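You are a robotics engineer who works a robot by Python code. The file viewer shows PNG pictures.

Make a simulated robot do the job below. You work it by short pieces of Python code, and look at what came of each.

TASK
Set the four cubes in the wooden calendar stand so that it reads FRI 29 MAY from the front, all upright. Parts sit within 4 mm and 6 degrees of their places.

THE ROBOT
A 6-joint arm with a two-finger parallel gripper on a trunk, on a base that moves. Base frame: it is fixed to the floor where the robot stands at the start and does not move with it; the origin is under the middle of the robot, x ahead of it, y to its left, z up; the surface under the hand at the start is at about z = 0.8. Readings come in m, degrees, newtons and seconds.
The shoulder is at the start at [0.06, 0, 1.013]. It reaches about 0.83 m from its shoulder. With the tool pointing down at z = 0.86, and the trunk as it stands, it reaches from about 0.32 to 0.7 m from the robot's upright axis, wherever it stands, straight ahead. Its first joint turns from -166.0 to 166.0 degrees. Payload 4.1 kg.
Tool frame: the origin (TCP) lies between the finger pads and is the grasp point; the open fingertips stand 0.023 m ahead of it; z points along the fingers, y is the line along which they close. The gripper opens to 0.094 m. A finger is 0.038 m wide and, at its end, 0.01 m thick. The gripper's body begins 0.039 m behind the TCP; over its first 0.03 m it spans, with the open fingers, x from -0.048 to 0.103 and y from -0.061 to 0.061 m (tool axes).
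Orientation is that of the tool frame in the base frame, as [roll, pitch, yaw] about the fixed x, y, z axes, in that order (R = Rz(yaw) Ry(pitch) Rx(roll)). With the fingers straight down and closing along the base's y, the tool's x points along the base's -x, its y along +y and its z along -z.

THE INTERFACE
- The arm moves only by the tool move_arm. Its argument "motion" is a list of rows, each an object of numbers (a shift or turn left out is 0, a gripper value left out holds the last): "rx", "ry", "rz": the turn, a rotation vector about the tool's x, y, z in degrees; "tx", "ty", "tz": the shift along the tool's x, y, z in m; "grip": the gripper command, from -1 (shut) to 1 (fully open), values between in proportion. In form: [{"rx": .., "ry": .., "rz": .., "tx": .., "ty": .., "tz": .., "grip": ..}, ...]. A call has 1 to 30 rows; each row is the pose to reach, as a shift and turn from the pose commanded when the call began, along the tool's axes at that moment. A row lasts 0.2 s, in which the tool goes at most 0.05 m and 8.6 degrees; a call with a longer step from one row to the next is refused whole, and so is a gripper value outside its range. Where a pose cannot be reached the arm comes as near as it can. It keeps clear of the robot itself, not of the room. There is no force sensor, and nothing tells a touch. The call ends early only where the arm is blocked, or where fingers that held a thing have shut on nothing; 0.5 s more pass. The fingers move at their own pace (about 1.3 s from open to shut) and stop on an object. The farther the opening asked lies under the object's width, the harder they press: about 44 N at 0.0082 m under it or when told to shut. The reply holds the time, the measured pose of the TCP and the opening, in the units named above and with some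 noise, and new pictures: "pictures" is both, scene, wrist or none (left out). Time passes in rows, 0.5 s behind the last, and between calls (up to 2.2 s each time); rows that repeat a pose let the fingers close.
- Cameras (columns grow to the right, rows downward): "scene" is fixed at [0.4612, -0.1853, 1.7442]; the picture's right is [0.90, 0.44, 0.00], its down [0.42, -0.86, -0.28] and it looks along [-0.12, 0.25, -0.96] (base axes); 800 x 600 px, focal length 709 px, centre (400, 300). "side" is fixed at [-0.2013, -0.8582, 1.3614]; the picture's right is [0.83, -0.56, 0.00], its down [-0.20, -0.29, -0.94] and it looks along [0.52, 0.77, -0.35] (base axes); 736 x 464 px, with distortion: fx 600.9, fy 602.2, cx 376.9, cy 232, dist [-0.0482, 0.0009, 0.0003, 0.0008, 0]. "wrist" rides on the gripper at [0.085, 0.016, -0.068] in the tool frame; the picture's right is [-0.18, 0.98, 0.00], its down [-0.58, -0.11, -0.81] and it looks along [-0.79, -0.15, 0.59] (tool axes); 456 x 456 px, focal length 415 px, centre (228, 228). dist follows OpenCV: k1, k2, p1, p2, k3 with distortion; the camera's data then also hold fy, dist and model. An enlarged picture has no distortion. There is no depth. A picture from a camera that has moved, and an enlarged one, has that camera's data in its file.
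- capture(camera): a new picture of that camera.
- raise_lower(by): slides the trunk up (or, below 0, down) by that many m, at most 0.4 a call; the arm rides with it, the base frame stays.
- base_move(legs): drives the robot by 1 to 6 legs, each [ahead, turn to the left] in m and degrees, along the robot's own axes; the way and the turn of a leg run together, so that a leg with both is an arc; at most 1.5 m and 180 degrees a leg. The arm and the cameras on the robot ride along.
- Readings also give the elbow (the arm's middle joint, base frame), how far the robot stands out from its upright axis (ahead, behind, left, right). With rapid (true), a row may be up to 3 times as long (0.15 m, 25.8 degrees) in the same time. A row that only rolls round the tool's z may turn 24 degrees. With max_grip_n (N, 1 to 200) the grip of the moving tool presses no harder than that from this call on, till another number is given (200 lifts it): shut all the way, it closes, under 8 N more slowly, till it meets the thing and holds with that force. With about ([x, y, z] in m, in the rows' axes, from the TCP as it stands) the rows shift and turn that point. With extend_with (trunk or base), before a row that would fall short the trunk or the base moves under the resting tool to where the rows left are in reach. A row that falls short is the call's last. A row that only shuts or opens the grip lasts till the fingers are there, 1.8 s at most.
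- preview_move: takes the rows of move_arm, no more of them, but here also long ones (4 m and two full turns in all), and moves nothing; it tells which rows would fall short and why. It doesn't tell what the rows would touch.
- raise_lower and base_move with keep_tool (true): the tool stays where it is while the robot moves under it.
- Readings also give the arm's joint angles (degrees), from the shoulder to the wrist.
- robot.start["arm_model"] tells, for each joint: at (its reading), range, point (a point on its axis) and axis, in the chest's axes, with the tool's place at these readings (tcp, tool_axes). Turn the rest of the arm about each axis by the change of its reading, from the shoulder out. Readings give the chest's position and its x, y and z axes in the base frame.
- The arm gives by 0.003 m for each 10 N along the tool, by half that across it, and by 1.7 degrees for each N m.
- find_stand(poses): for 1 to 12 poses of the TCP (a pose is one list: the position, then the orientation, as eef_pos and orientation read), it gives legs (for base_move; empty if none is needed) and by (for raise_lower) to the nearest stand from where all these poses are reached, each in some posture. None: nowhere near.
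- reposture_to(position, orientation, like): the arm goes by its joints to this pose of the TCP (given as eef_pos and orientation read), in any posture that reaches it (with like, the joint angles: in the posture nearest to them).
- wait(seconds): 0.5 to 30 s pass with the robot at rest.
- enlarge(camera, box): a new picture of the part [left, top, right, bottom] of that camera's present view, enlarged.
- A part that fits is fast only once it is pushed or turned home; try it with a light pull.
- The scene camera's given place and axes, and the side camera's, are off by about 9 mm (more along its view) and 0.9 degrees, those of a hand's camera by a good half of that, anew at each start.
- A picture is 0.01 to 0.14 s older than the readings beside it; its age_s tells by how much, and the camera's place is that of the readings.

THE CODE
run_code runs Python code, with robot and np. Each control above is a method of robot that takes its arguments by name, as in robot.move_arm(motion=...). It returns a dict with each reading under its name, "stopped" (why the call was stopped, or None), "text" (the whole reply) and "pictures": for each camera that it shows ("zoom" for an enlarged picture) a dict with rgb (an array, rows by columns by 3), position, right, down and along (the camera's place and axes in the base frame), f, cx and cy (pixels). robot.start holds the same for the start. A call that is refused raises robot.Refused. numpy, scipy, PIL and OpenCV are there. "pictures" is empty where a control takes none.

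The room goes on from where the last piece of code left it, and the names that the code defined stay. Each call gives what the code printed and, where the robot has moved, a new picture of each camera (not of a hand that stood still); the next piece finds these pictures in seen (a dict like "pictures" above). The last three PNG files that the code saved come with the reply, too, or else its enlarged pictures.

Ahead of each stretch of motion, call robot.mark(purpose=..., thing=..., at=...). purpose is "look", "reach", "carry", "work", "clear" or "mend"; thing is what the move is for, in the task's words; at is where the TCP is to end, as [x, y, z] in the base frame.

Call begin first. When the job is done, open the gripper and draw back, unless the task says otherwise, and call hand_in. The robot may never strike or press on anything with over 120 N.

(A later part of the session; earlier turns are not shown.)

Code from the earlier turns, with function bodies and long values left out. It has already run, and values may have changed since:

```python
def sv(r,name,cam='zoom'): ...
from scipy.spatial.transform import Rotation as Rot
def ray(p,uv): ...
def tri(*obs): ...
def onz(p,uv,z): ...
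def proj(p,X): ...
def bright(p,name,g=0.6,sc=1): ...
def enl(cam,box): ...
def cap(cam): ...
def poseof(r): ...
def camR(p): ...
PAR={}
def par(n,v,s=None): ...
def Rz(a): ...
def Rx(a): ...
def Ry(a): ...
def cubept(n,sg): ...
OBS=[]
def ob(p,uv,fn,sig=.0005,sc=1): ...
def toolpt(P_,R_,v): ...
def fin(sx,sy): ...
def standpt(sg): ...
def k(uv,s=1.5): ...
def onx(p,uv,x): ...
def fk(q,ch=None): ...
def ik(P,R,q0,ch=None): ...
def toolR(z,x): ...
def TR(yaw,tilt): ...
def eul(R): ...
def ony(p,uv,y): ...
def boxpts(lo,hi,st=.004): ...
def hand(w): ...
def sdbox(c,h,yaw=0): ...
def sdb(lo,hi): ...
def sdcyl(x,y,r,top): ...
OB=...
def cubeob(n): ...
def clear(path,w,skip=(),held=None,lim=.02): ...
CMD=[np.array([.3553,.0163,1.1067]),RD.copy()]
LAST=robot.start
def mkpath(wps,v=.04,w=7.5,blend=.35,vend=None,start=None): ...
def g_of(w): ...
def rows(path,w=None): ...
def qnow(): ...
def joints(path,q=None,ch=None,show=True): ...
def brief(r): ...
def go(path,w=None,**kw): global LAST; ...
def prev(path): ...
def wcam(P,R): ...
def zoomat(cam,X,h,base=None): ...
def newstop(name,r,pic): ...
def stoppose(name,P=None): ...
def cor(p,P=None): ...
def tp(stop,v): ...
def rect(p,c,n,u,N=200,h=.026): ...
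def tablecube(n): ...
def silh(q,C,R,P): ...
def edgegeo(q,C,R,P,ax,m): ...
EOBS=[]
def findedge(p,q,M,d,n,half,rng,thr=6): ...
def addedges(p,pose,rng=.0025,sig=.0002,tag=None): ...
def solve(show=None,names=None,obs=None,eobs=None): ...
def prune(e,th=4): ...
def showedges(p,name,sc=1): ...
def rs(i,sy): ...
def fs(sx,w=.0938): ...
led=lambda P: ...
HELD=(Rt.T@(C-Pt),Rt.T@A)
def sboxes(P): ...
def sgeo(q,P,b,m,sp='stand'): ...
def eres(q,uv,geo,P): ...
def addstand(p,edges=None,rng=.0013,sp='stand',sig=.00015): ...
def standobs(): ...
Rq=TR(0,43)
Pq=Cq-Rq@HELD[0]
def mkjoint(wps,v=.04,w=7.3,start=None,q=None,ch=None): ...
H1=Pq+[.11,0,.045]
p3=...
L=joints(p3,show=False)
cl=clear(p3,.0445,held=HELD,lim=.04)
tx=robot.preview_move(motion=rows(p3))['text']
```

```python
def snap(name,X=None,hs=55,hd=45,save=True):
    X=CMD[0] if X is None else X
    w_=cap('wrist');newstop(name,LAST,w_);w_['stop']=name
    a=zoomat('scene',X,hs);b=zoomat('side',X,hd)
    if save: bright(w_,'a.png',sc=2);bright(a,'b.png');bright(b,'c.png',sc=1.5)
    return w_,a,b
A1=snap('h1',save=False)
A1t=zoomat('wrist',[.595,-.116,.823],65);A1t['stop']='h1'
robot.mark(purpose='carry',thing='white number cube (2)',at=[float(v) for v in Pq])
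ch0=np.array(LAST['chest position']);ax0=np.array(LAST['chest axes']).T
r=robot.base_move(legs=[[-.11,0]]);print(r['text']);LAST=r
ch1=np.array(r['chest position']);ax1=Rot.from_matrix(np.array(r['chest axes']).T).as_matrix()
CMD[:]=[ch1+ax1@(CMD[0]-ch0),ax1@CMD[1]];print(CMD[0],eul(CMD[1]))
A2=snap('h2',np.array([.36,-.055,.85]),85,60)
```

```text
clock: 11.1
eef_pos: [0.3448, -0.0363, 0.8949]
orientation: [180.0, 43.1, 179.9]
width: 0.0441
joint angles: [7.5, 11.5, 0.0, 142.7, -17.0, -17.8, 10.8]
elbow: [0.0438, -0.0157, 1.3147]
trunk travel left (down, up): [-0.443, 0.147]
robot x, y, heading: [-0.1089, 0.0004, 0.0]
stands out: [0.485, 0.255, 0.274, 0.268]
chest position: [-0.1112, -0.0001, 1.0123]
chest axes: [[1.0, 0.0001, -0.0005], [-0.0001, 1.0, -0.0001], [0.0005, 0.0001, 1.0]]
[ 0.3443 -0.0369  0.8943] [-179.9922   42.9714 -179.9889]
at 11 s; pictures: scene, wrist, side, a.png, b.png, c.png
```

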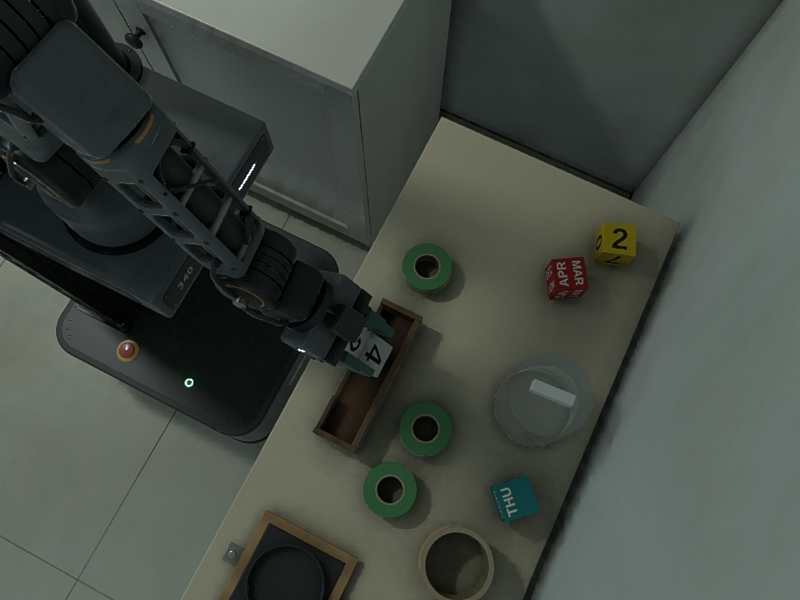

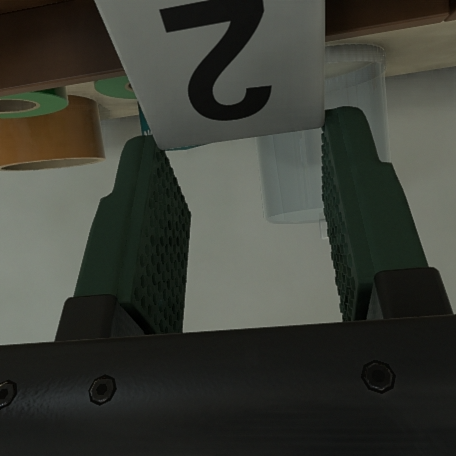

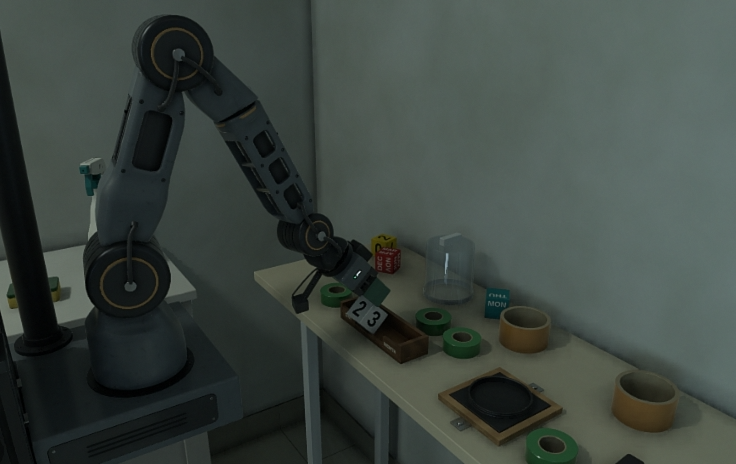

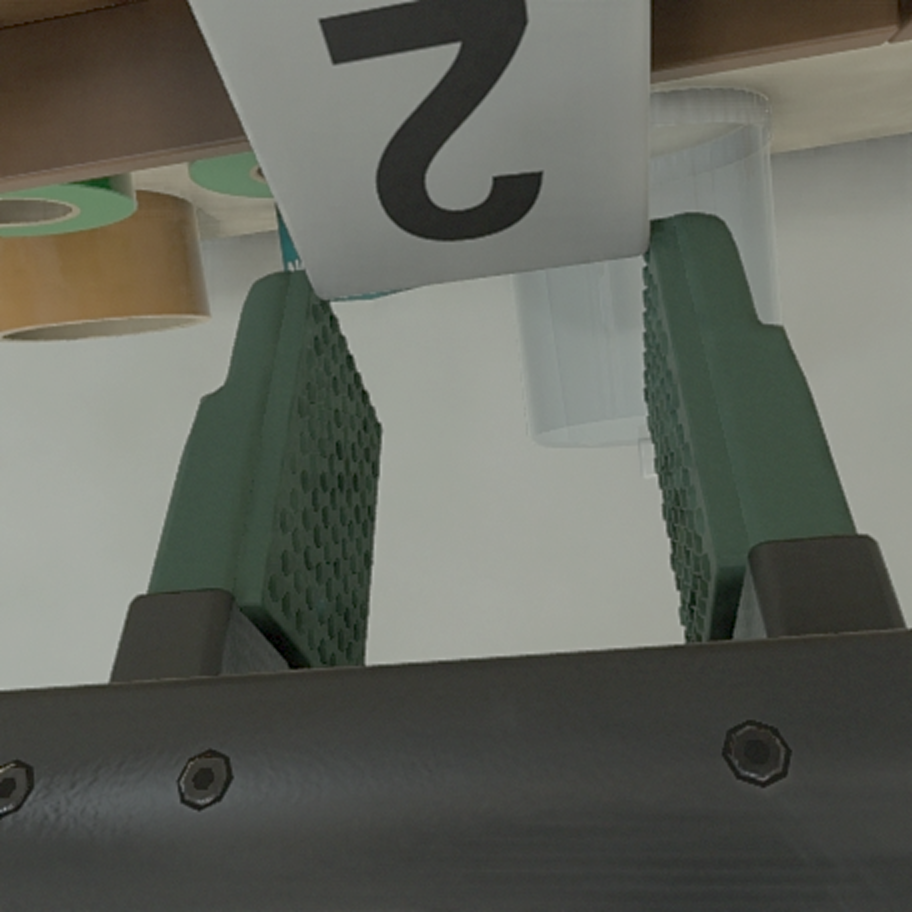

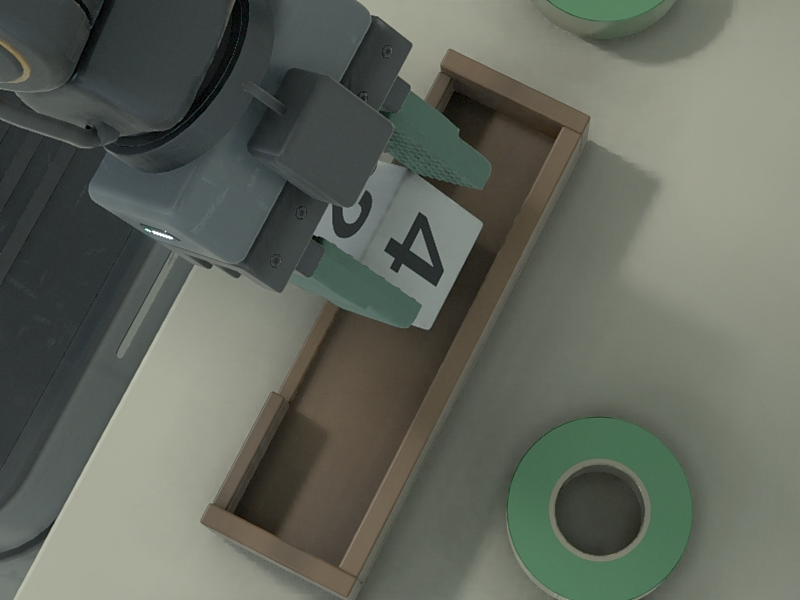

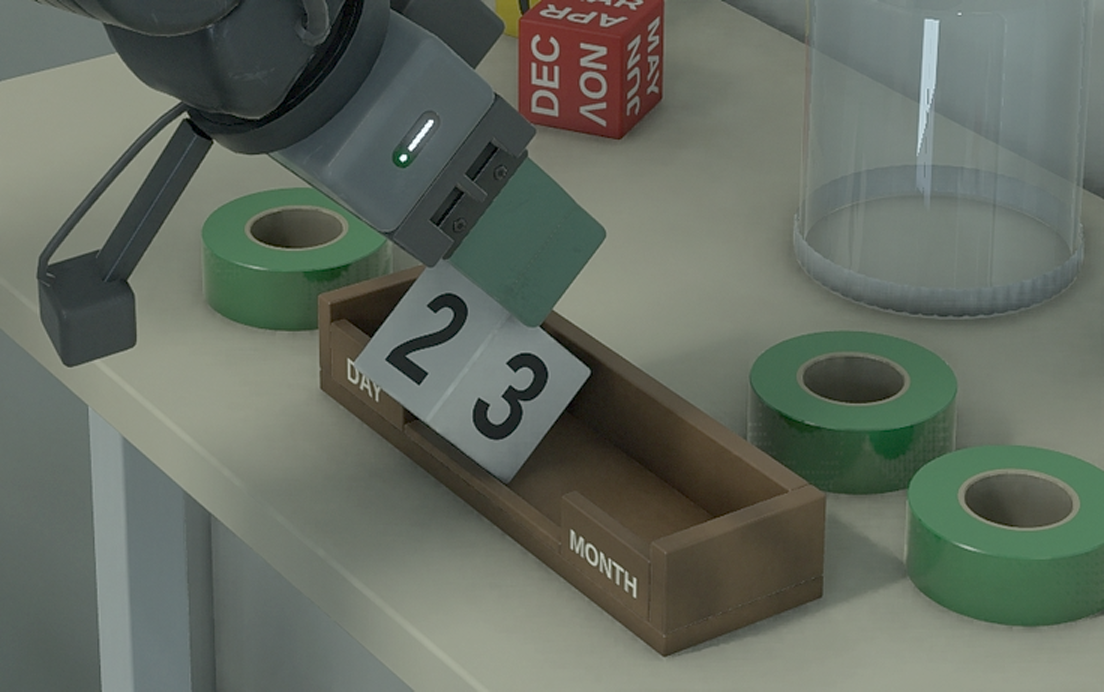

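```python
def freecube(n): return lambda P:(P[n][:3],Rot.from_rotvec(P[n][3:],degrees=True).as_matrix())
def freept(n,sg): 
    def f(P):
        C,R=freecube(n)(P);return C+R@(np.array(sg)*(P['s'][0]/2-.0006))
    return f
par('wf',[.345,-.037,.85,0,30,0])
o0=len(OBS)
for p,uv,sg,s_ in [(A2[1],(483,223),(1,1,1),1),(A2[1],(428,330),(1,-1,1),1),(A2[2],(591,372),(1,-1,1),1.5),(A2[2],(507,483),(1,-1,-1),1.5),(A2[2],(424,420),(-1,-1,-1),1.5),(A2[2],(355,365),(-1,1,-1),1.5),(A2[0],(323,299),(-1,-1,1),2),(A2[0],(647,253),(-1,1,1),2)]: ob(p,uv,freept('wf',sg),.001,s_)
solve(names=['wf'],obs=OBS[o0:],eobs=[])
e0=len(EOBS)
for p in A2: print(addedges(p,freecube('wf'),.002))
solve(names=['wf','st_h2'],obs=OBS[o0:],eobs=EOBS[e0:])
C,R=freecube('wf')(PAR)
for sx in(-1,1):
    for sz in(-1,1): print(sx,sz,C+R@np.array([sx,0,sz])*.0225)
Pt,Rt=stoppose('h2');print('tcp',Pt,'finger corner',Pt+Rt@[.019,0,.023],'in cube',R.T@(Pt+Rt@[.019,0,.023]-C))
b1=zoomat('side',C,39);bright(b1,'a.png',sc=1.5);b2=cap('wrist');bright(b2,'b.png',sc=1.5);b3=zoomat('scene',C,50);bright(b3,'c.png')
```

```text
wf [ 0.3423 -0.0361  0.8392  0.1395 46.2406 -0.5868] +- [0.0006 0.0006 0.0005 1.2167 1.3883 1.1992]
median 0.4980737196018644 outliers []
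3
5
6
wf [ 0.3422 -0.0361  0.839  -0.1735 45.7836 -0.6841] +- [0.0001 0.0001 0.0002 0.2867 0.3081 0.4506]
st_h2 [-0.      0.0004 -0.0007  0.0009 -0.0003 -0.0003] +- [0.0005 0.0002 0.0003 0.0022 0.002  0.002 ]
median 1.456199825507336 outliers [(np.int64(15), 'scene', 10.3), (np.int64(17), 'side', 6.9), (np.int64(19), 'side', 6.6)]
-1 -1 [ 0.3104 -0.0358  0.8394]
-1 1 [ 0.3427 -0.0359  0.8708]
1 -1 [ 0.3418 -0.0364  0.8071]
1 1 [ 0.3741 -0.0364  0.8385]
tcp [ 0.3445 -0.0359  0.8944] finger corner [ 0.3463 -0.0359  0.8646] in cube [-0.0155  0.0001  0.0209]
at 11 s; pictures: a.png, b.png, c.png
```

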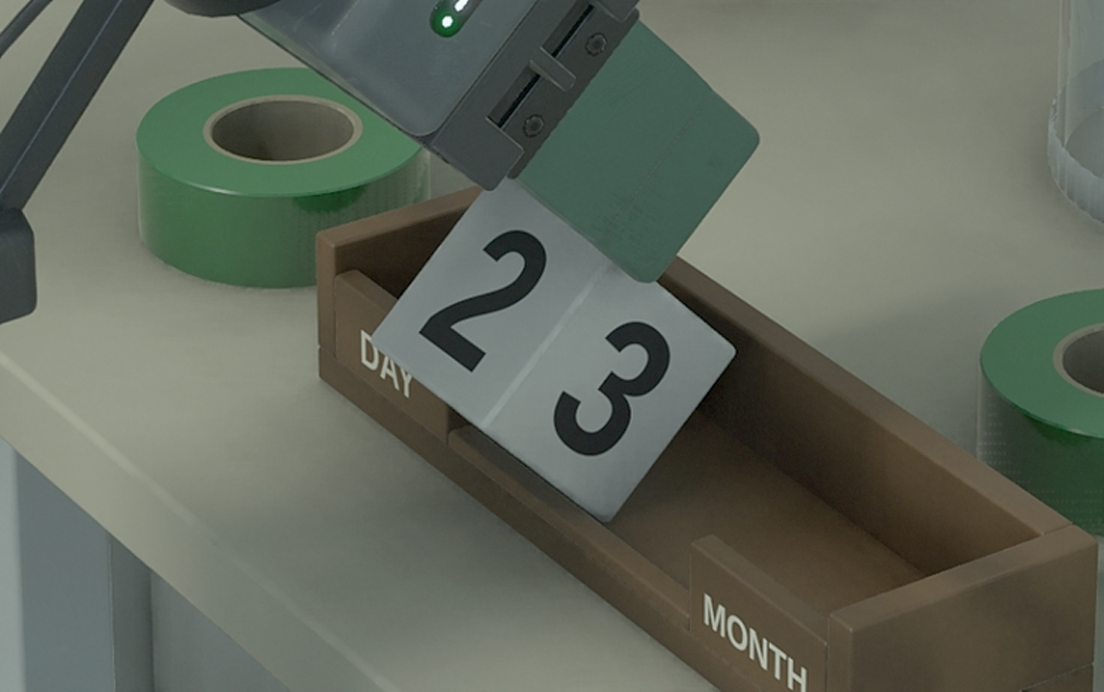

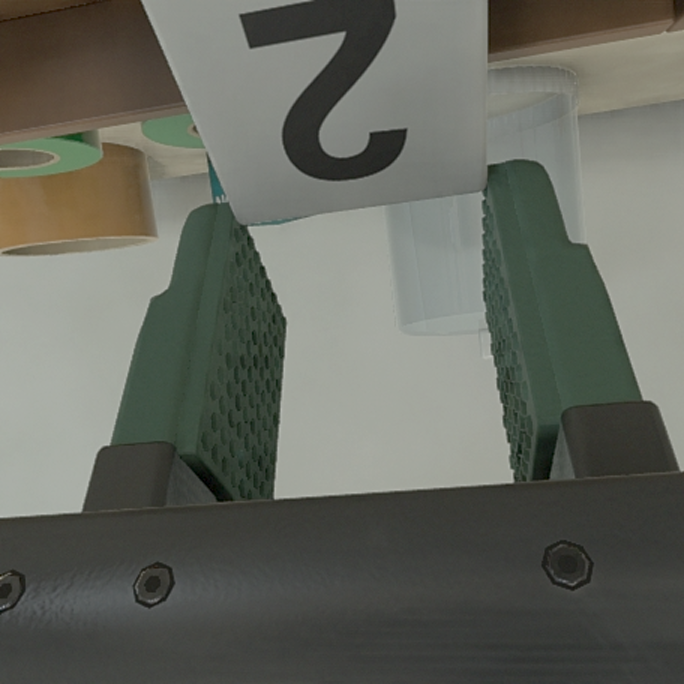

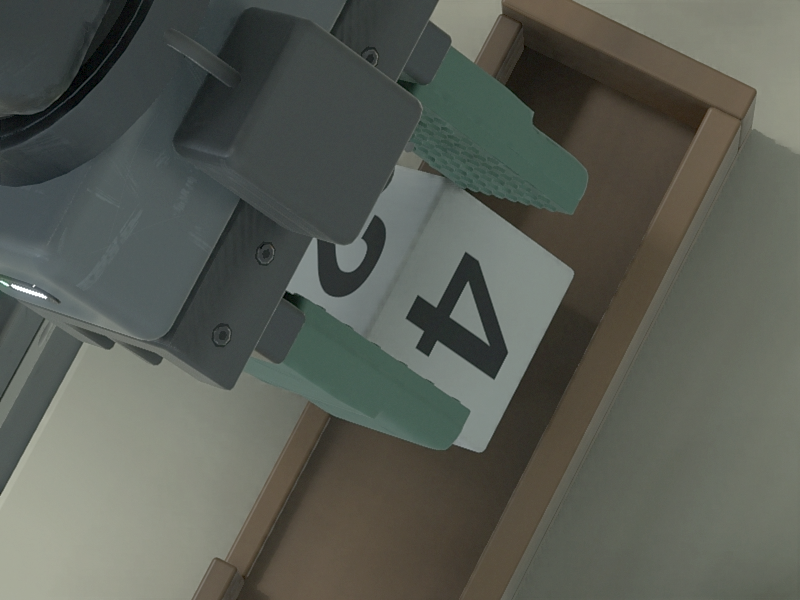

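```python
del OBS[o0:];del EOBS[e0:];wf=PAR.pop('wf')
piv=np.array([.3418,-.036,.8075]);Rr=Ry(4.2)
Pn=piv+[.0065,0,.0003]+Rr@(CMD[0]-piv);Rn=Rr@CMD[1]
p=mkpath([(Pn,Rn,.005)]);print(len(p));joints(p);prev(p)
robot.mark(purpose='mend',thing='white number cube (2)',at=[float(v) for v in Pn])
r=go(p+[p[-1]],[None]*len(p)+[.075])
A3=snap('m1',np.array([.355,-.036,.845]),50,39)
```

```text
5
[[  7.6  11.6 142.3 -17.7 -17.   11.4   0. ]
 [  7.4  11.9 141.2 -19.  -15.2  12.9   0. ]
 [  7.2  12.3 139.7 -21.5 -12.7  15.5   0. ]
 [  7.1  12.6 138.5 -24.  -11.   18.1   0. ]
 [  7.   12.7 138.1 -25.  -10.4  19.2   0. ]]
every row is in reach
{'stopped': None, 'clock': 13.0, 'eef_pos': [0.3567, -0.0362, 0.8955], 'orientation': [179.9, 38.9, 180.0], 'width': 0.075, 'joint angles': [7.0, 12.6, 0.0, 138.3, -25.1, -10.5, 19.4], 'chest position': [-0.1115, -0.0002, 1.0123]}
err mm [-0.4  0.7  1.3] deg [ 0.08 -0.13  0.06]
at 13 s; pictures: scene, wrist, side, a.png, b.png, c.png
```

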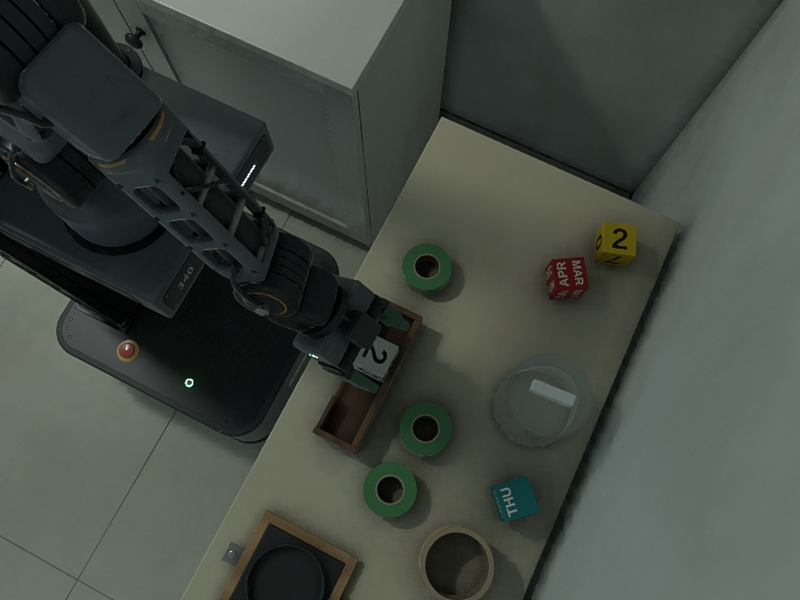

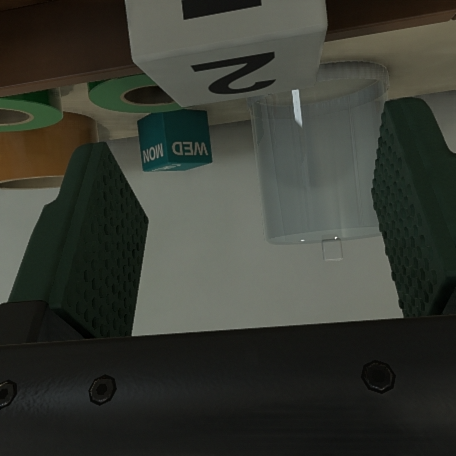

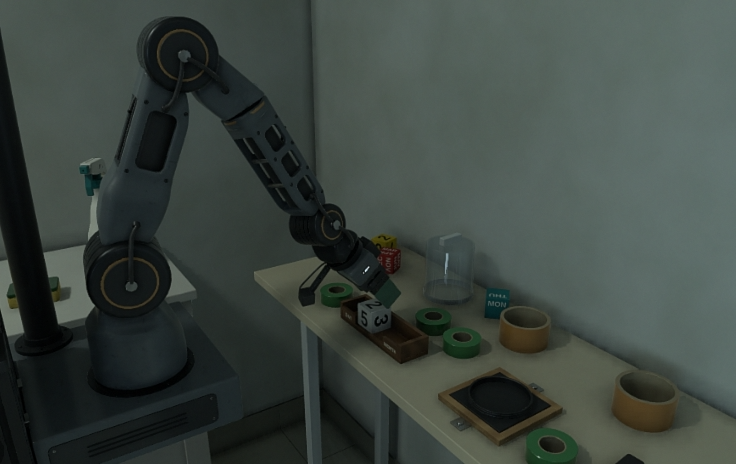

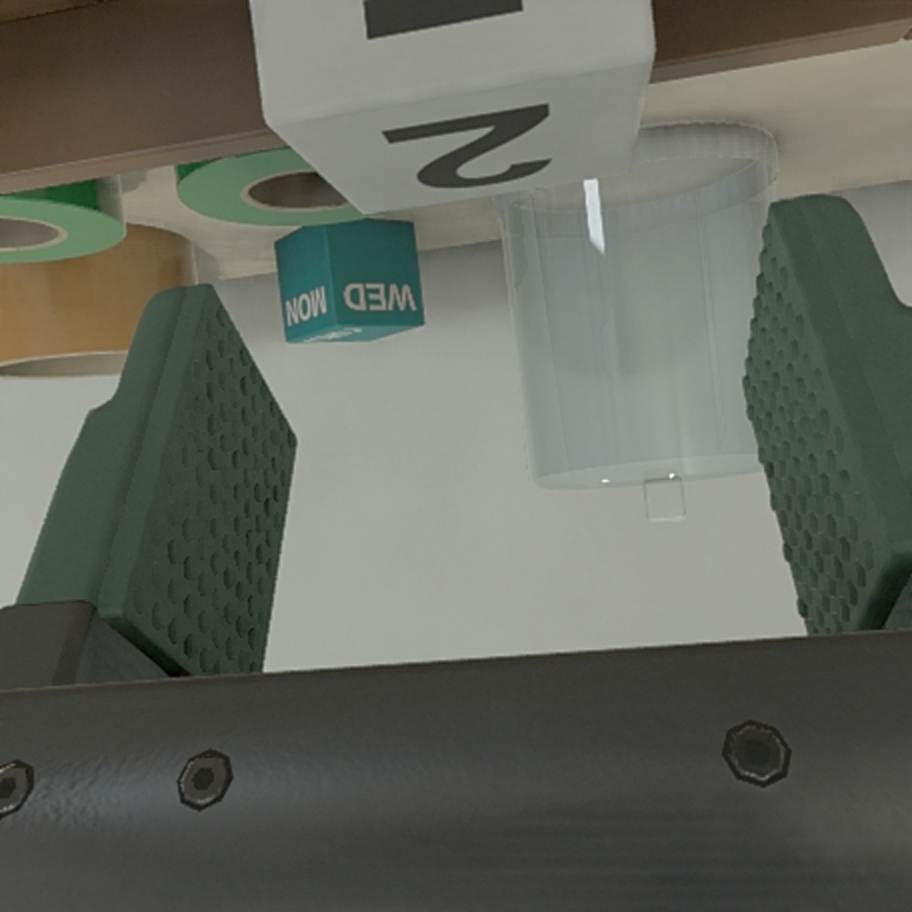

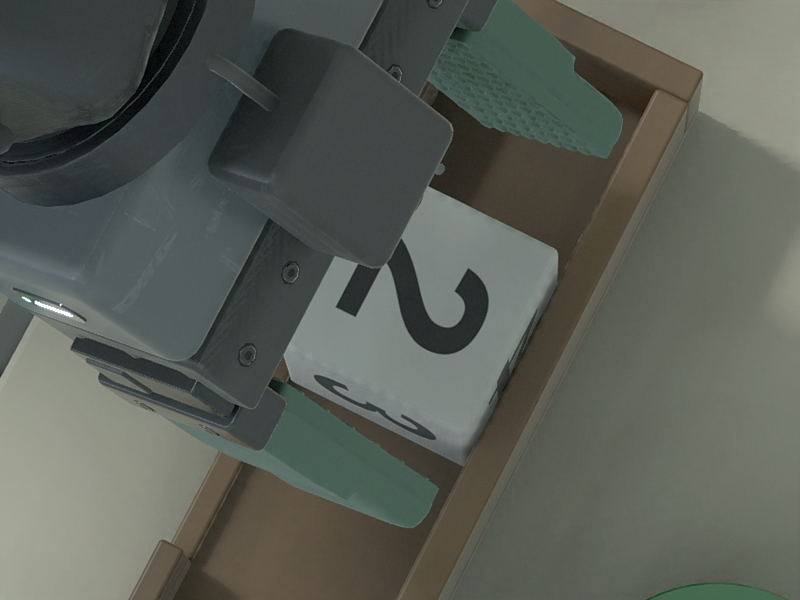

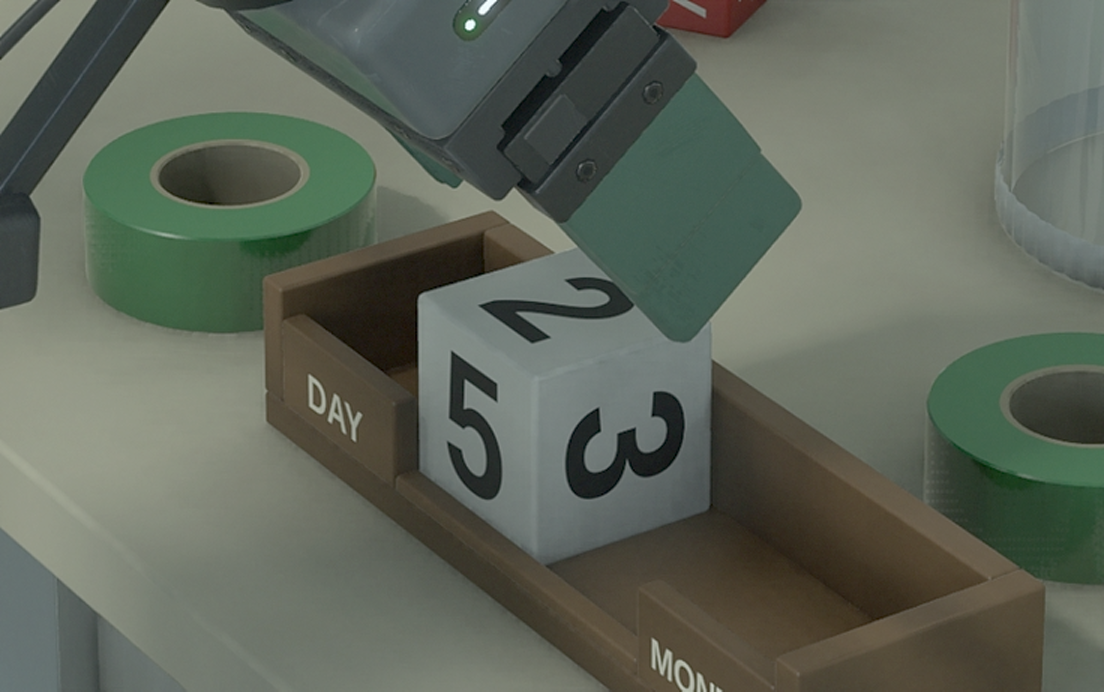

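```python
par('fl',[.008],.001)
def standcube(n): return lambda P:(np.array([P[n][0],P[n][1],P['zt'][0]+P['fl'][0]+P['s'][0]/2]),Rz(P[n][2]))
def checkstand(pics=None):
    par('stand2',PAR['stand'][:3]);e0=len(EOBS)
    for p in pics or (enl('scene',[265,292,480,458]),enl('side',[332,292,440,364])): addstand(p,sp='stand2')
    ee=EOBS[e0:];del EOBS[e0:];e=solve([],names=['stand2'],obs=[],eobs=ee);ee=[o for o,x in zip(ee,e) if x<3];solve([],names=['stand2'],obs=[],eobs=ee)
    s2=PAR.pop('stand2');print('stand shift',s2-PAR['stand'][:3],len(ee));return s2
checkstand()
par('white3',[.3594,-.0362,0])
for p in A3: print(addedges(p,standcube('white3'),.002))
A3t=zoomat('wrist',[.595,-.116,.823],50);A3t['stop']='m1'
print(addedges(A3t,tablecube('teal'),.003),addedges(A1t,tablecube('teal'),.003))
def rsb(i,sy): return lambda P:[-P['rs'][0],sy*P['rs'][i],P['rs'][3]]
for uv,f in [((290,272),rsb(1,-1)),((247,354),rsb(2,-1))]: ob(A3[1],uv,tp('m1',f),.0003)
for uv,f in [((587,170),fs(1,.075)),((653,93),fs(-1,.075)),((470,25),led)]: ob(A3[2],uv,tp('m1',f),.0003,1.5)
prune(solve([]));e=solve();prune(e);print(stoppose('m1')[0]-CMD[0])
```

```text
median 0.48039838554044956 outliers [(np.int64(4), 'scene', 3.9)]
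median 0.4600615502711784 outliers []
stand shift [ 0.0001 -0.     -0.0288] 15
3
6
5
6 3
median 0.3125551293804223 outliers [(np.int64(187), 'side', 3.7), (np.int64(215), 'scene', 14.5), (np.int64(216), 'scene', 6.9), (np.int64(218), 'scene', 11.7), (np.int64(221), 'side', 10.2)]
scene [ 0.0032 -0.001  -0.0018 -0.0117  0.0026 -0.0071] +- [0.0011 0.001  0.0021 0.0011 0.0012 0.0014]
side [ 0.0074 -0.0037  0.0028  0.0058 -0.0007 -0.0032] +- [0.0018 0.0008 0.0027 0.0005 0.0014 0.0007]
wrist [-0.0057 -0.0039 -0.0023  0.0039 -0.0021 -0.0058] +- [0.0003 0.0005 0.0006 0.0014 0.0017 0.0015]
zt [0.8] +- [0.0006]
s [0.0448] +- [0.0001]
white [ 0.4322  0.2619 44.5022] +- [0.0005 0.0006 0.1923]
yellow [ 0.5821  0.2564 19.1159] +- [0.0006 0.0006 0.2176]
red [ 0.5408  0.1804 31.8963] +- [0.0005 0.0005 0.1998]
teal [ 0.5951 -0.1164 43.6117] +- [0.0006 0.0006 0.1599]
fin [0.0183 0.0477 0.0228] +- [0.0002 0.0002 0.0006]
rs [ 0.0263  0.0216  0.0393 -0.0483] +- [0.0002 0.0001 0.0002 0.0007]
fs [ 0.01   -0.0624 -0.0328] +- [0.0002 0.0003 0.0007]
led [ 0.0065 -0.0487 -0.0752] +- [0.0003 0.0003 0.0007]
stand [ 0.3607 -0.058  -0.0233  0.0299  0.099   0.0359] +- [0.0004 0.0005 0.0904 0.0001 0.0002 0.0002]
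st_0 [-0.0001  0.0002  0.0001 -0.0004  0.0003  0.0001] +- [0.0004 0.0004 0.0004 0.0013 0.0012 0.0013]
st_v [ 0.0001 -0.0003 -0.0001 -0.0006 -0.0003  0.0001] +- [0.0005 0.0005 0.0004 0.0014 0.0013 0.0014]
rad [0.0014] +- [0.0002]
st_wg [ 0.0003 -0.0002 -0.0006 -0.0004 -0.0008  0.0001] +- [0.0005 0.0005 0.0005 0.0019 0.002  0.0018]
white2 [ 0.4324  0.2615 44.5815] +- [0.0005 0.0006 0.2156]
sw [0.0078 0.0077 0.0057 0.0291 0.0119] +- [0.0002 0.0002 0.0007 0.0006 0.0006]
srad [0.0007] +- [0.0002]
st_h1 [ 0.     -0.      0.0001  0.      0.0001 -0.0001] +- [0.0006 0.0005 0.0004 0.0019 0.0018 0.0018]
st_h2 [ 0. -0. -0.  0. -0. -0.] +- [0.0006 0.0006 0.0006 0.002  0.002  0.002 ]
st_m1 [-0.0002  0.0002  0.0001  0.0003 -0.0008  0.0003] +- [0.0005 0.0004 0.0004 0.0016 0.0013 0.0014]
fl [0.0082] +- [0.0002]
white3 [ 0.3592 -0.035  -0.1326] +- [0.0004 0.0005 0.3257]
median 0.29649798186634946 outliers [(np.int64(136), 'side', 3.5), (np.int64(187), 'side', 3.9)]
[-0.0005  0.0009  0.0009]
at 13 s; pictures: 097_zoom.png, 098_zoom.png, 100_zoom.png
```

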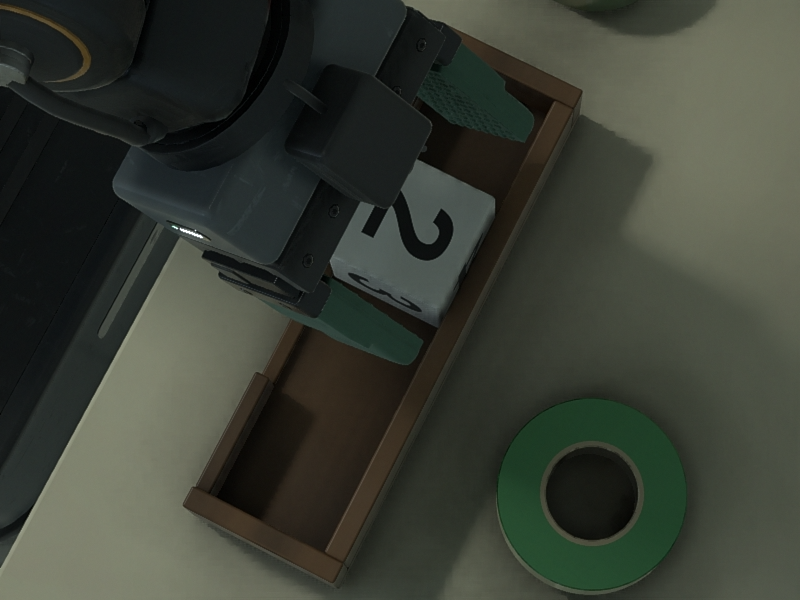

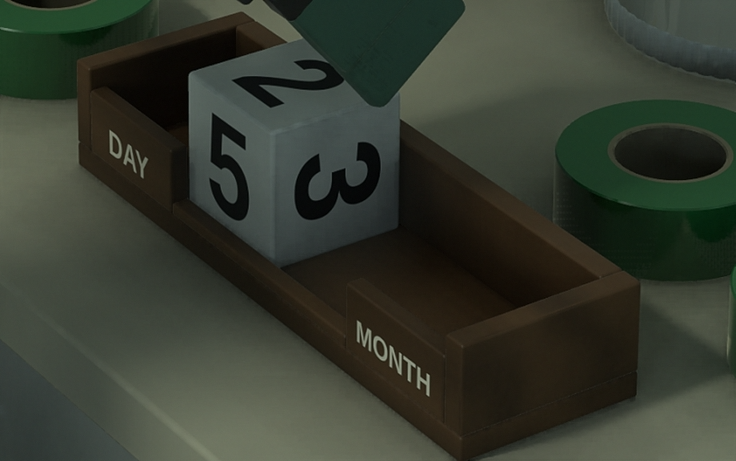

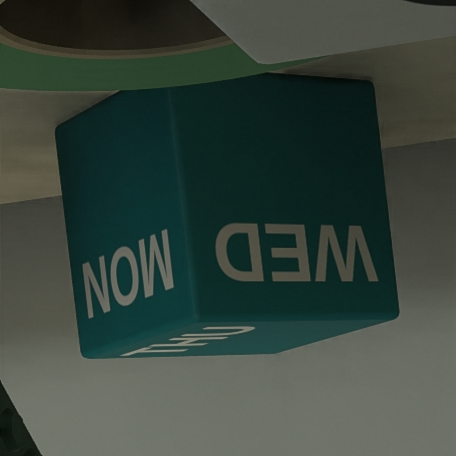

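```python
standobs();XS,YS=.3595,-.058
C3=standcube('white3')(PAR)[0];OB['white']=sdbox(C3,[.0225]*3)
Rg=TR(0,-45);Pg=C3-Rg@np.array([-.0085,0,.024])-[-.0003,.0005,.0005]
p=mkjoint([(np.array([.358,-.0355,.890]),TR(0,15),.04,[5,10,130,4,22,0]),(np.array([.362,-.0355,.875]),TR(0,-15)),(Pg+[0,0,.008],TR(0,-42)),(Pg,Rg,.008)])
joints(p);cl=clear(p,.072);print(cl);tx=robot.preview_move(motion=rows(p))['text'];print(tx);print(np.array([x[0] for x in p]))
if tx.startswith('every') and all(c[0]>.0015 for c in cl):
    robot.mark(purpose='mend',thing='white number cube (2)',at=[float(v) for v in Pg])
    r=go(p+[p[-1]],[.068]*len(p)+[0.0],max_grip_n=200)
    A4=snap('m2',np.array([.355,-.036,.845]),50,39)
```

```text
[[  6.9  13.1 137.1 -23.   -8.   17.2   0. ]
 [  6.6  14.  134.1 -16.9  -0.6  11.3   0. ]
 [  6.2  15.1 130.3  -9.1   8.8   3.7   0. ]
 [  5.8  16.3 126.5  -1.6  18.   -3.6   0. ]
 [  5.5  18.3 122.4   2.3  26.7  -7.3   0. ]
 [  5.2  21.5 117.7   2.   35.   -7.    0. ]
 [  4.9  25.  112.8   0.9  43.2  -5.9   0. ]
 [  4.7  28.4 107.9  -0.2  51.5  -4.8   0. ]
 [  4.4  32.1 102.9  -1.1  59.6  -3.8   0. ]
 [  4.2  36.4  97.5  -1.6  67.6  -3.4   0. ]
 [  4.1  41.   91.8  -1.9  75.5  -3.2   0. ]
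 [  3.9  45.5  86.2  -2.2  83.4  -3.    0. ]
 [  3.8  49.6  81.4  -2.4  90.   -2.9   0. ]
 [  3.7  52.1  78.9  -2.6  93.2  -2.8   0. ]
 [  3.7  52.8  78.3  -2.6  93.9  -2.8   0. ]]
[(0.002, ('f+', 'sback'), 14), (0.002, ('f-', 'sback'), 14), (0.004, ('f+', 'white'), 2), (0.0121, ('f-', 'white'), 6), (0.0153, ('f+', 'sfloor'), 14), (0.0153, ('f-', 'sfloor'), 14), (0.0155, ('wr', 'jar'), 14), (0.018, ('f+', 'sday'), 14), (0.0187, ('f+', 'sleft'), 14)]
every row is in reach
[[ 0.3583 -0.0402  0.8931]
 [ 0.3602 -0.0472  0.8905]
 [ 0.3602 -0.0492  0.8883]
 [ 0.359  -0.0434  0.8882]
 [ 0.3594 -0.0363  0.8867]
 [ 0.3609 -0.034   0.8821]
 [ 0.3619 -0.0339  0.878 ]
 [ 0.3622 -0.0344  0.8756]
 [ 0.3628 -0.0352  0.8738]
 [ 0.3646 -0.0356  0.8703]
 [ 0.3669 -0.0356  0.8663]
 [ 0.3688 -0.0356  0.8632]
 [ 0.3701 -0.0355  0.8596]
 [ 0.3705 -0.0355  0.8551]
 [ 0.3705 -0.0355  0.853 ]]
{'stopped': None, 'clock': 17.7, 'eef_pos': [0.3701, -0.0338, 0.8532], 'orientation': [-179.9, -44.9, 179.6], 'width': 0.0442, 'joint angles': [3.6, 52.7, 0.0, 78.3, -2.5, 93.8, -2.5], 'chest position': [-0.1115, -0.0002, 1.0123]}
err mm [-0.4  1.7  0.2] deg [-0.07 -0.1  -0.33]
at 18 s; pictures: scene, wrist, side, a.png, b.png, c.png
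```

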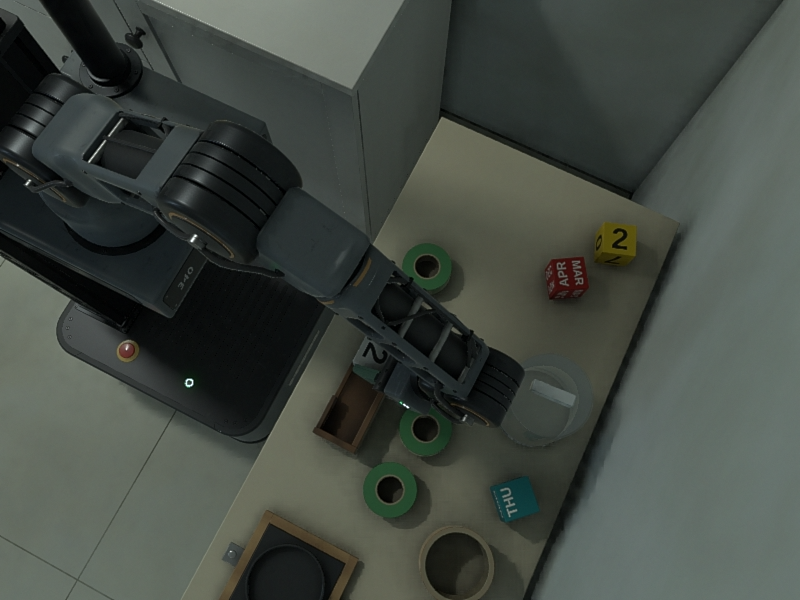

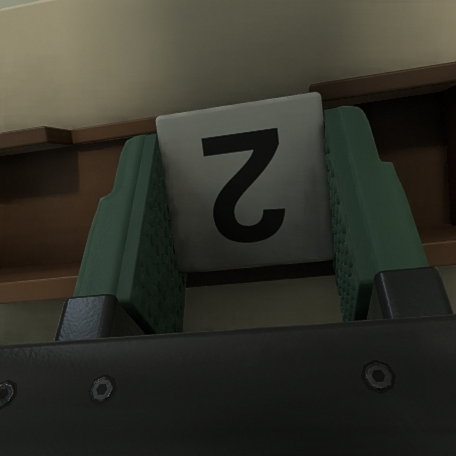

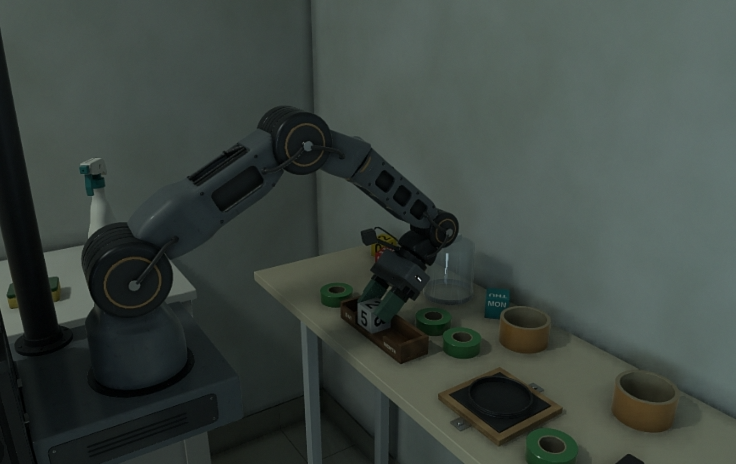

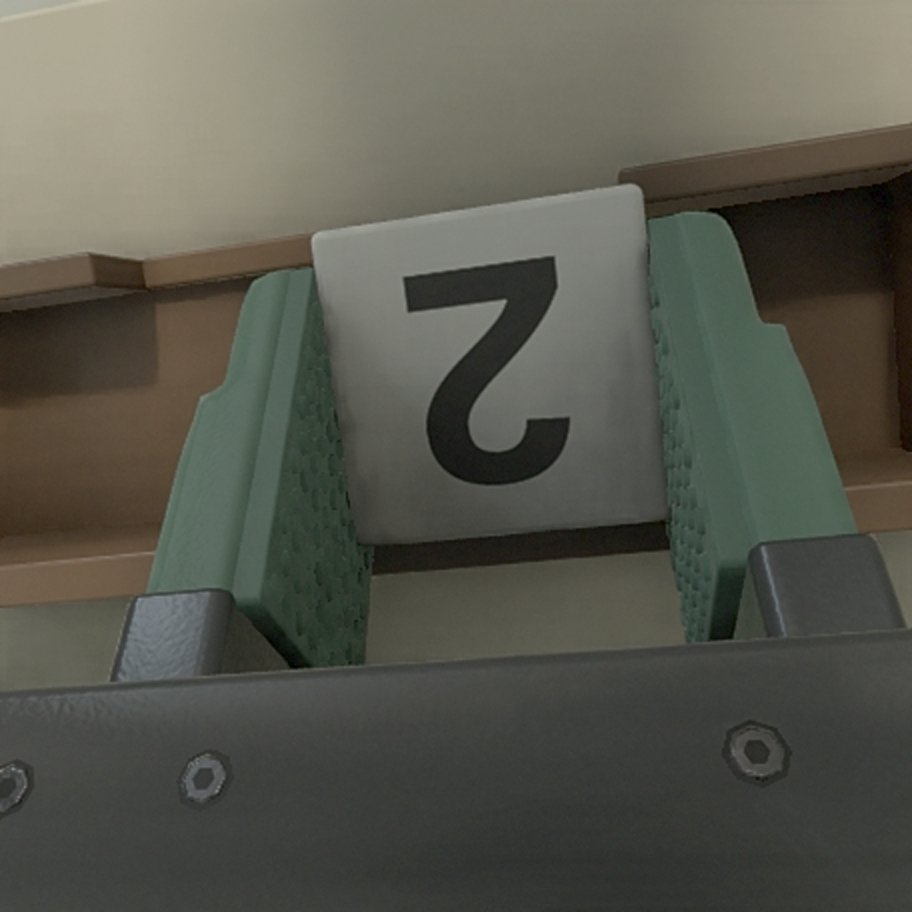

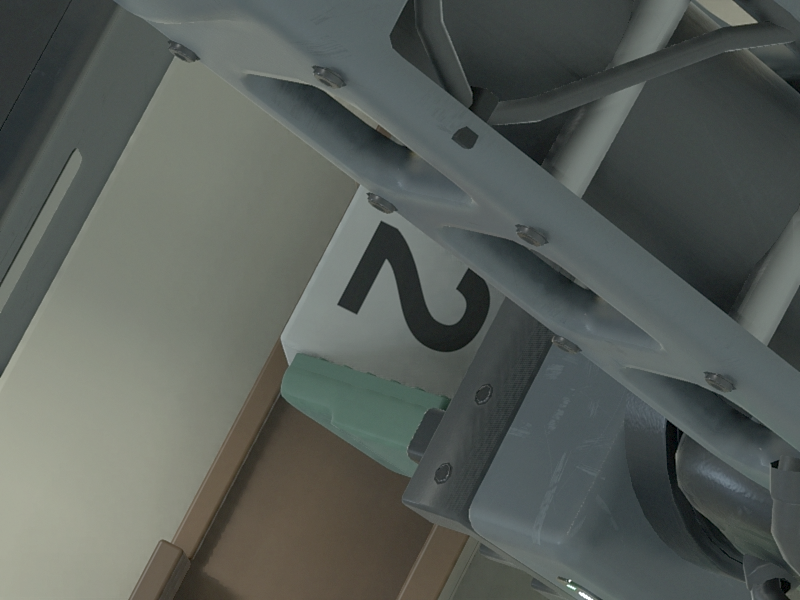

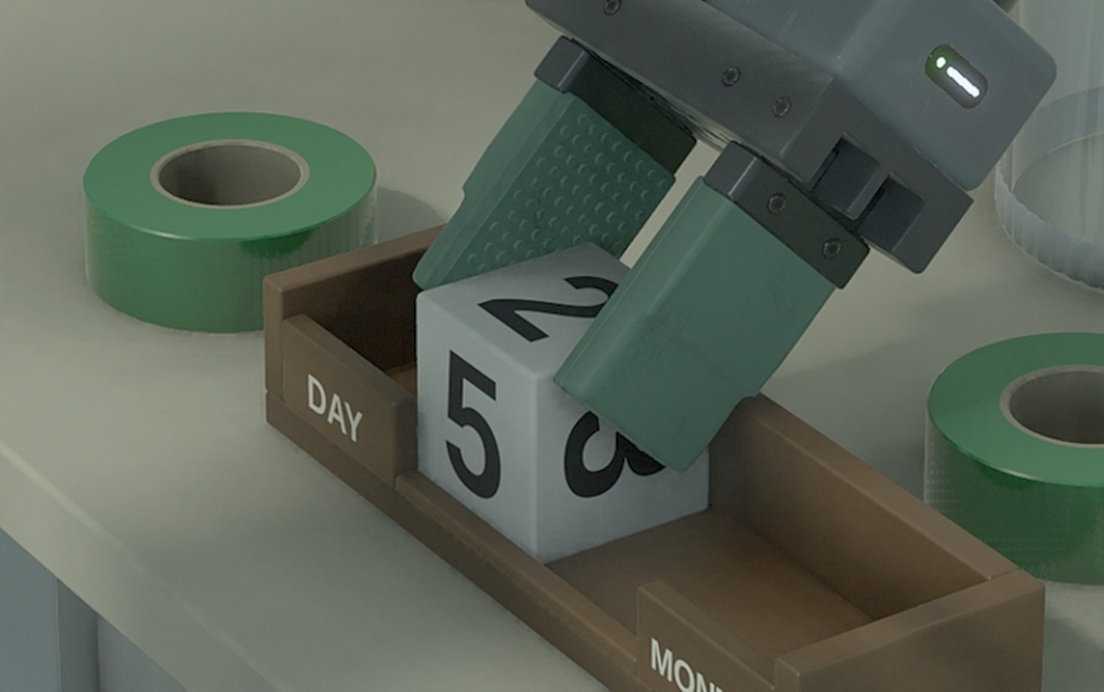

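```python
par('white4',PAR['white3'])
for p in (A4[0],A4[2]): print(addedges(p,standcube('white4'),.0012))
for uv,f in [((484,394),rs(1,-1)),((443,473),rs(2,-1))]: ob(A4[1],uv,tp('m2',f),.0003)
for uv,f in [((731,76),rs(1,-1)),((782,106),rs(2,-1)),((940,62),led),((777,203),fs(1,.0442)),((831,248),fs(-1,.0442))]: ob(A4[2],uv,tp('m2',f),.0003,1.5)
solve([],names=['st_m2','white4'])
print(addstand(A4[0],[('day',(-1,0,1)),('back',(1,0,1)),('month',(-1,0,1)),('lip',(-1,0,1))]))
e=solve(['stand','sw','s','zt','fl','white4']);prune(e);standobs();OB.pop('white')
Pt,Rt=stoppose('m2');print('bias',Pt-CMD[0],np.degrees(Rot.from_matrix(Rt@CMD[1].T).as_rotvec()))
C,A=standcube('white4')(PAR);HELD=(Rt.T@(C-Pt),Rt.T@A);print(HELD)
BIAS=np.array([-.0004,.0009,.0005])
def at(C,R): return np.array(C)-R@HELD[0]-BIAS
Rq=TR(0,45)
p=mkjoint([(CMD[0]+[0,0,.038],CMD[1],.025),(at([.356,-.042,.888],TR(-2,-15)),TR(-2,-15)),(at([.356,-.05,.888],TR(-5,15)),TR(-5,15),.04,[7,8,130,-2,25,2]),(at([.357,-.056,.878],TR(-5,33)),TR(-5,33),.04,[8,8,138,-18,1,14]),(at([XS,YS,.865],Rq),Rq,.04,[12,12,143,-22,-22,12])])
joints(p);cl=clear(p,.0445,held=HELD);print(cl);tx=robot.preview_move(motion=rows(p))['text'];print(tx);print(np.array([x[0]+x[1]@HELD[0] for x in p]))
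```

```text
4
4
median 0.3101131033617487 outliers [(np.int64(143), 'side', 3.5), (np.int64(194), 'side', 3.9), (np.int64(242), 'side', 4.8)]
['day', 'back', 'lip']
stand [ 0.3606 -0.0581 -0.0589  0.03    0.0991  0.0359] +- [0.0004 0.0004 0.0791 0.0001 0.0002 0.0002]
sw [0.0078 0.0078 0.0056 0.0291 0.012 ] +- [0.0002 0.0002 0.0007 0.0006 0.0006]
s [0.0449] +- [0.0001]
zt [0.7999] +- [0.0005]
fl [0.0082] +- [0.0002]
white4 [ 0.3592 -0.0345 -0.1142] +- [0.0004 0.0004 0.2571]
median 0.29899071533253924 outliers [(np.int64(194), 'side', 3.9), (np.int64(242), 'side', 5.3)]
bias [0.     0.0012 0.0007] [-0.1203 -0.0208 -0.1513]
(array([-0.0084, -0.0001,  0.0244]), array([[-0.7074,  0.0019,  0.7068],
       [ 0.0006,  1.    , -0.0021],
       [-0.7068, -0.001 , -0.7074]]))
[[  3.7  52.1  78.3  -2.6  94.5  -2.8   0. ]
 [  3.7  49.7  78.8  -2.6  95.9  -2.9   0. ]
 [  3.9  45.8  82.   -2.4  93.   -3.    0. ]
 [  4.4  40.7  87.7  -2.   85.6  -3.    0. ]
 [  4.8  35.5  93.6  -1.7  77.7  -3.    0. ]
 [  5.3  30.4  99.4  -1.3  69.9  -3.    0. ]
 [  5.7  25.9 105.2  -0.8  61.5  -3.1   0. ]
 [  6.1  22.3 110.7  -0.3  52.5  -3.2   0. ]
 [  6.6  18.8 116.2   0.3  43.4  -3.3   0. ]
 [  7.   15.3 121.8   0.9  34.1  -3.5   0. ]
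 [  7.4  12.8 126.5  -1.9  25.7  -0.4   0. ]
 [  7.8  11.8 129.7 -10.8  18.5   8.3   0. ]
 [  8.2  11.4 132.6 -21.6  11.7  18.9   0. ]
 [  8.6  11.  135.4 -32.4   4.9  29.4   0. ]
 [  9.1  10.9 138.  -40.4  -2.   36.7   0. ]
 [ 10.   11.9 140.2 -38.3  -9.4  32.8   0. ]
 [ 11.2  13.6 142.1 -30.  -17.   22.    0. ]
 [ 12.2  14.9 143.6 -23.3 -23.2  13.2   0. ]
 [ 12.5  15.4 144.2 -21.  -25.3  10.2   0. ]]
[(0.0011, ('held', 'sback'), 1), (0.0019, ('held', 'sday'), 0), (0.003, ('held', 'slip'), 0), (0.0066, ('f+', 'sback'), 0), (0.0066, ('f-', 'sback'), 0), (0.0066, ('held', 'sfloor'), 0), (0.0141, ('held', 'table'), 0), (0.0196, ('wr', 'jar'), 0)]
every row is in reach
[[ 0.3594 -0.0356  0.8366]
 [ 0.3595 -0.0357  0.8554]
 [ 0.3592 -0.0367  0.8686]
 [ 0.3589 -0.0385  0.8731]
 [ 0.3584 -0.0402  0.8777]
 [ 0.3575 -0.0418  0.8831]
 [ 0.3572 -0.0433  0.8849]
 [ 0.3582 -0.0448  0.883 ]
 [ 0.3587 -0.0465  0.8824]
 [ 0.3581 -0.0487  0.8842]
 [ 0.357  -0.0564  0.8852]
 [ 0.3577 -0.0685  0.8834]
 [ 0.3597 -0.0745  0.8817]
 [ 0.3606 -0.0713  0.8803]
 [ 0.359  -0.0607  0.8769]
 [ 0.3577 -0.0512  0.8707]
 [ 0.359  -0.0507  0.8663]
 [ 0.3598 -0.056   0.8647]
 [ 0.3599 -0.0589  0.8645]]
at 18 s; pictures: scene, wrist, side
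```

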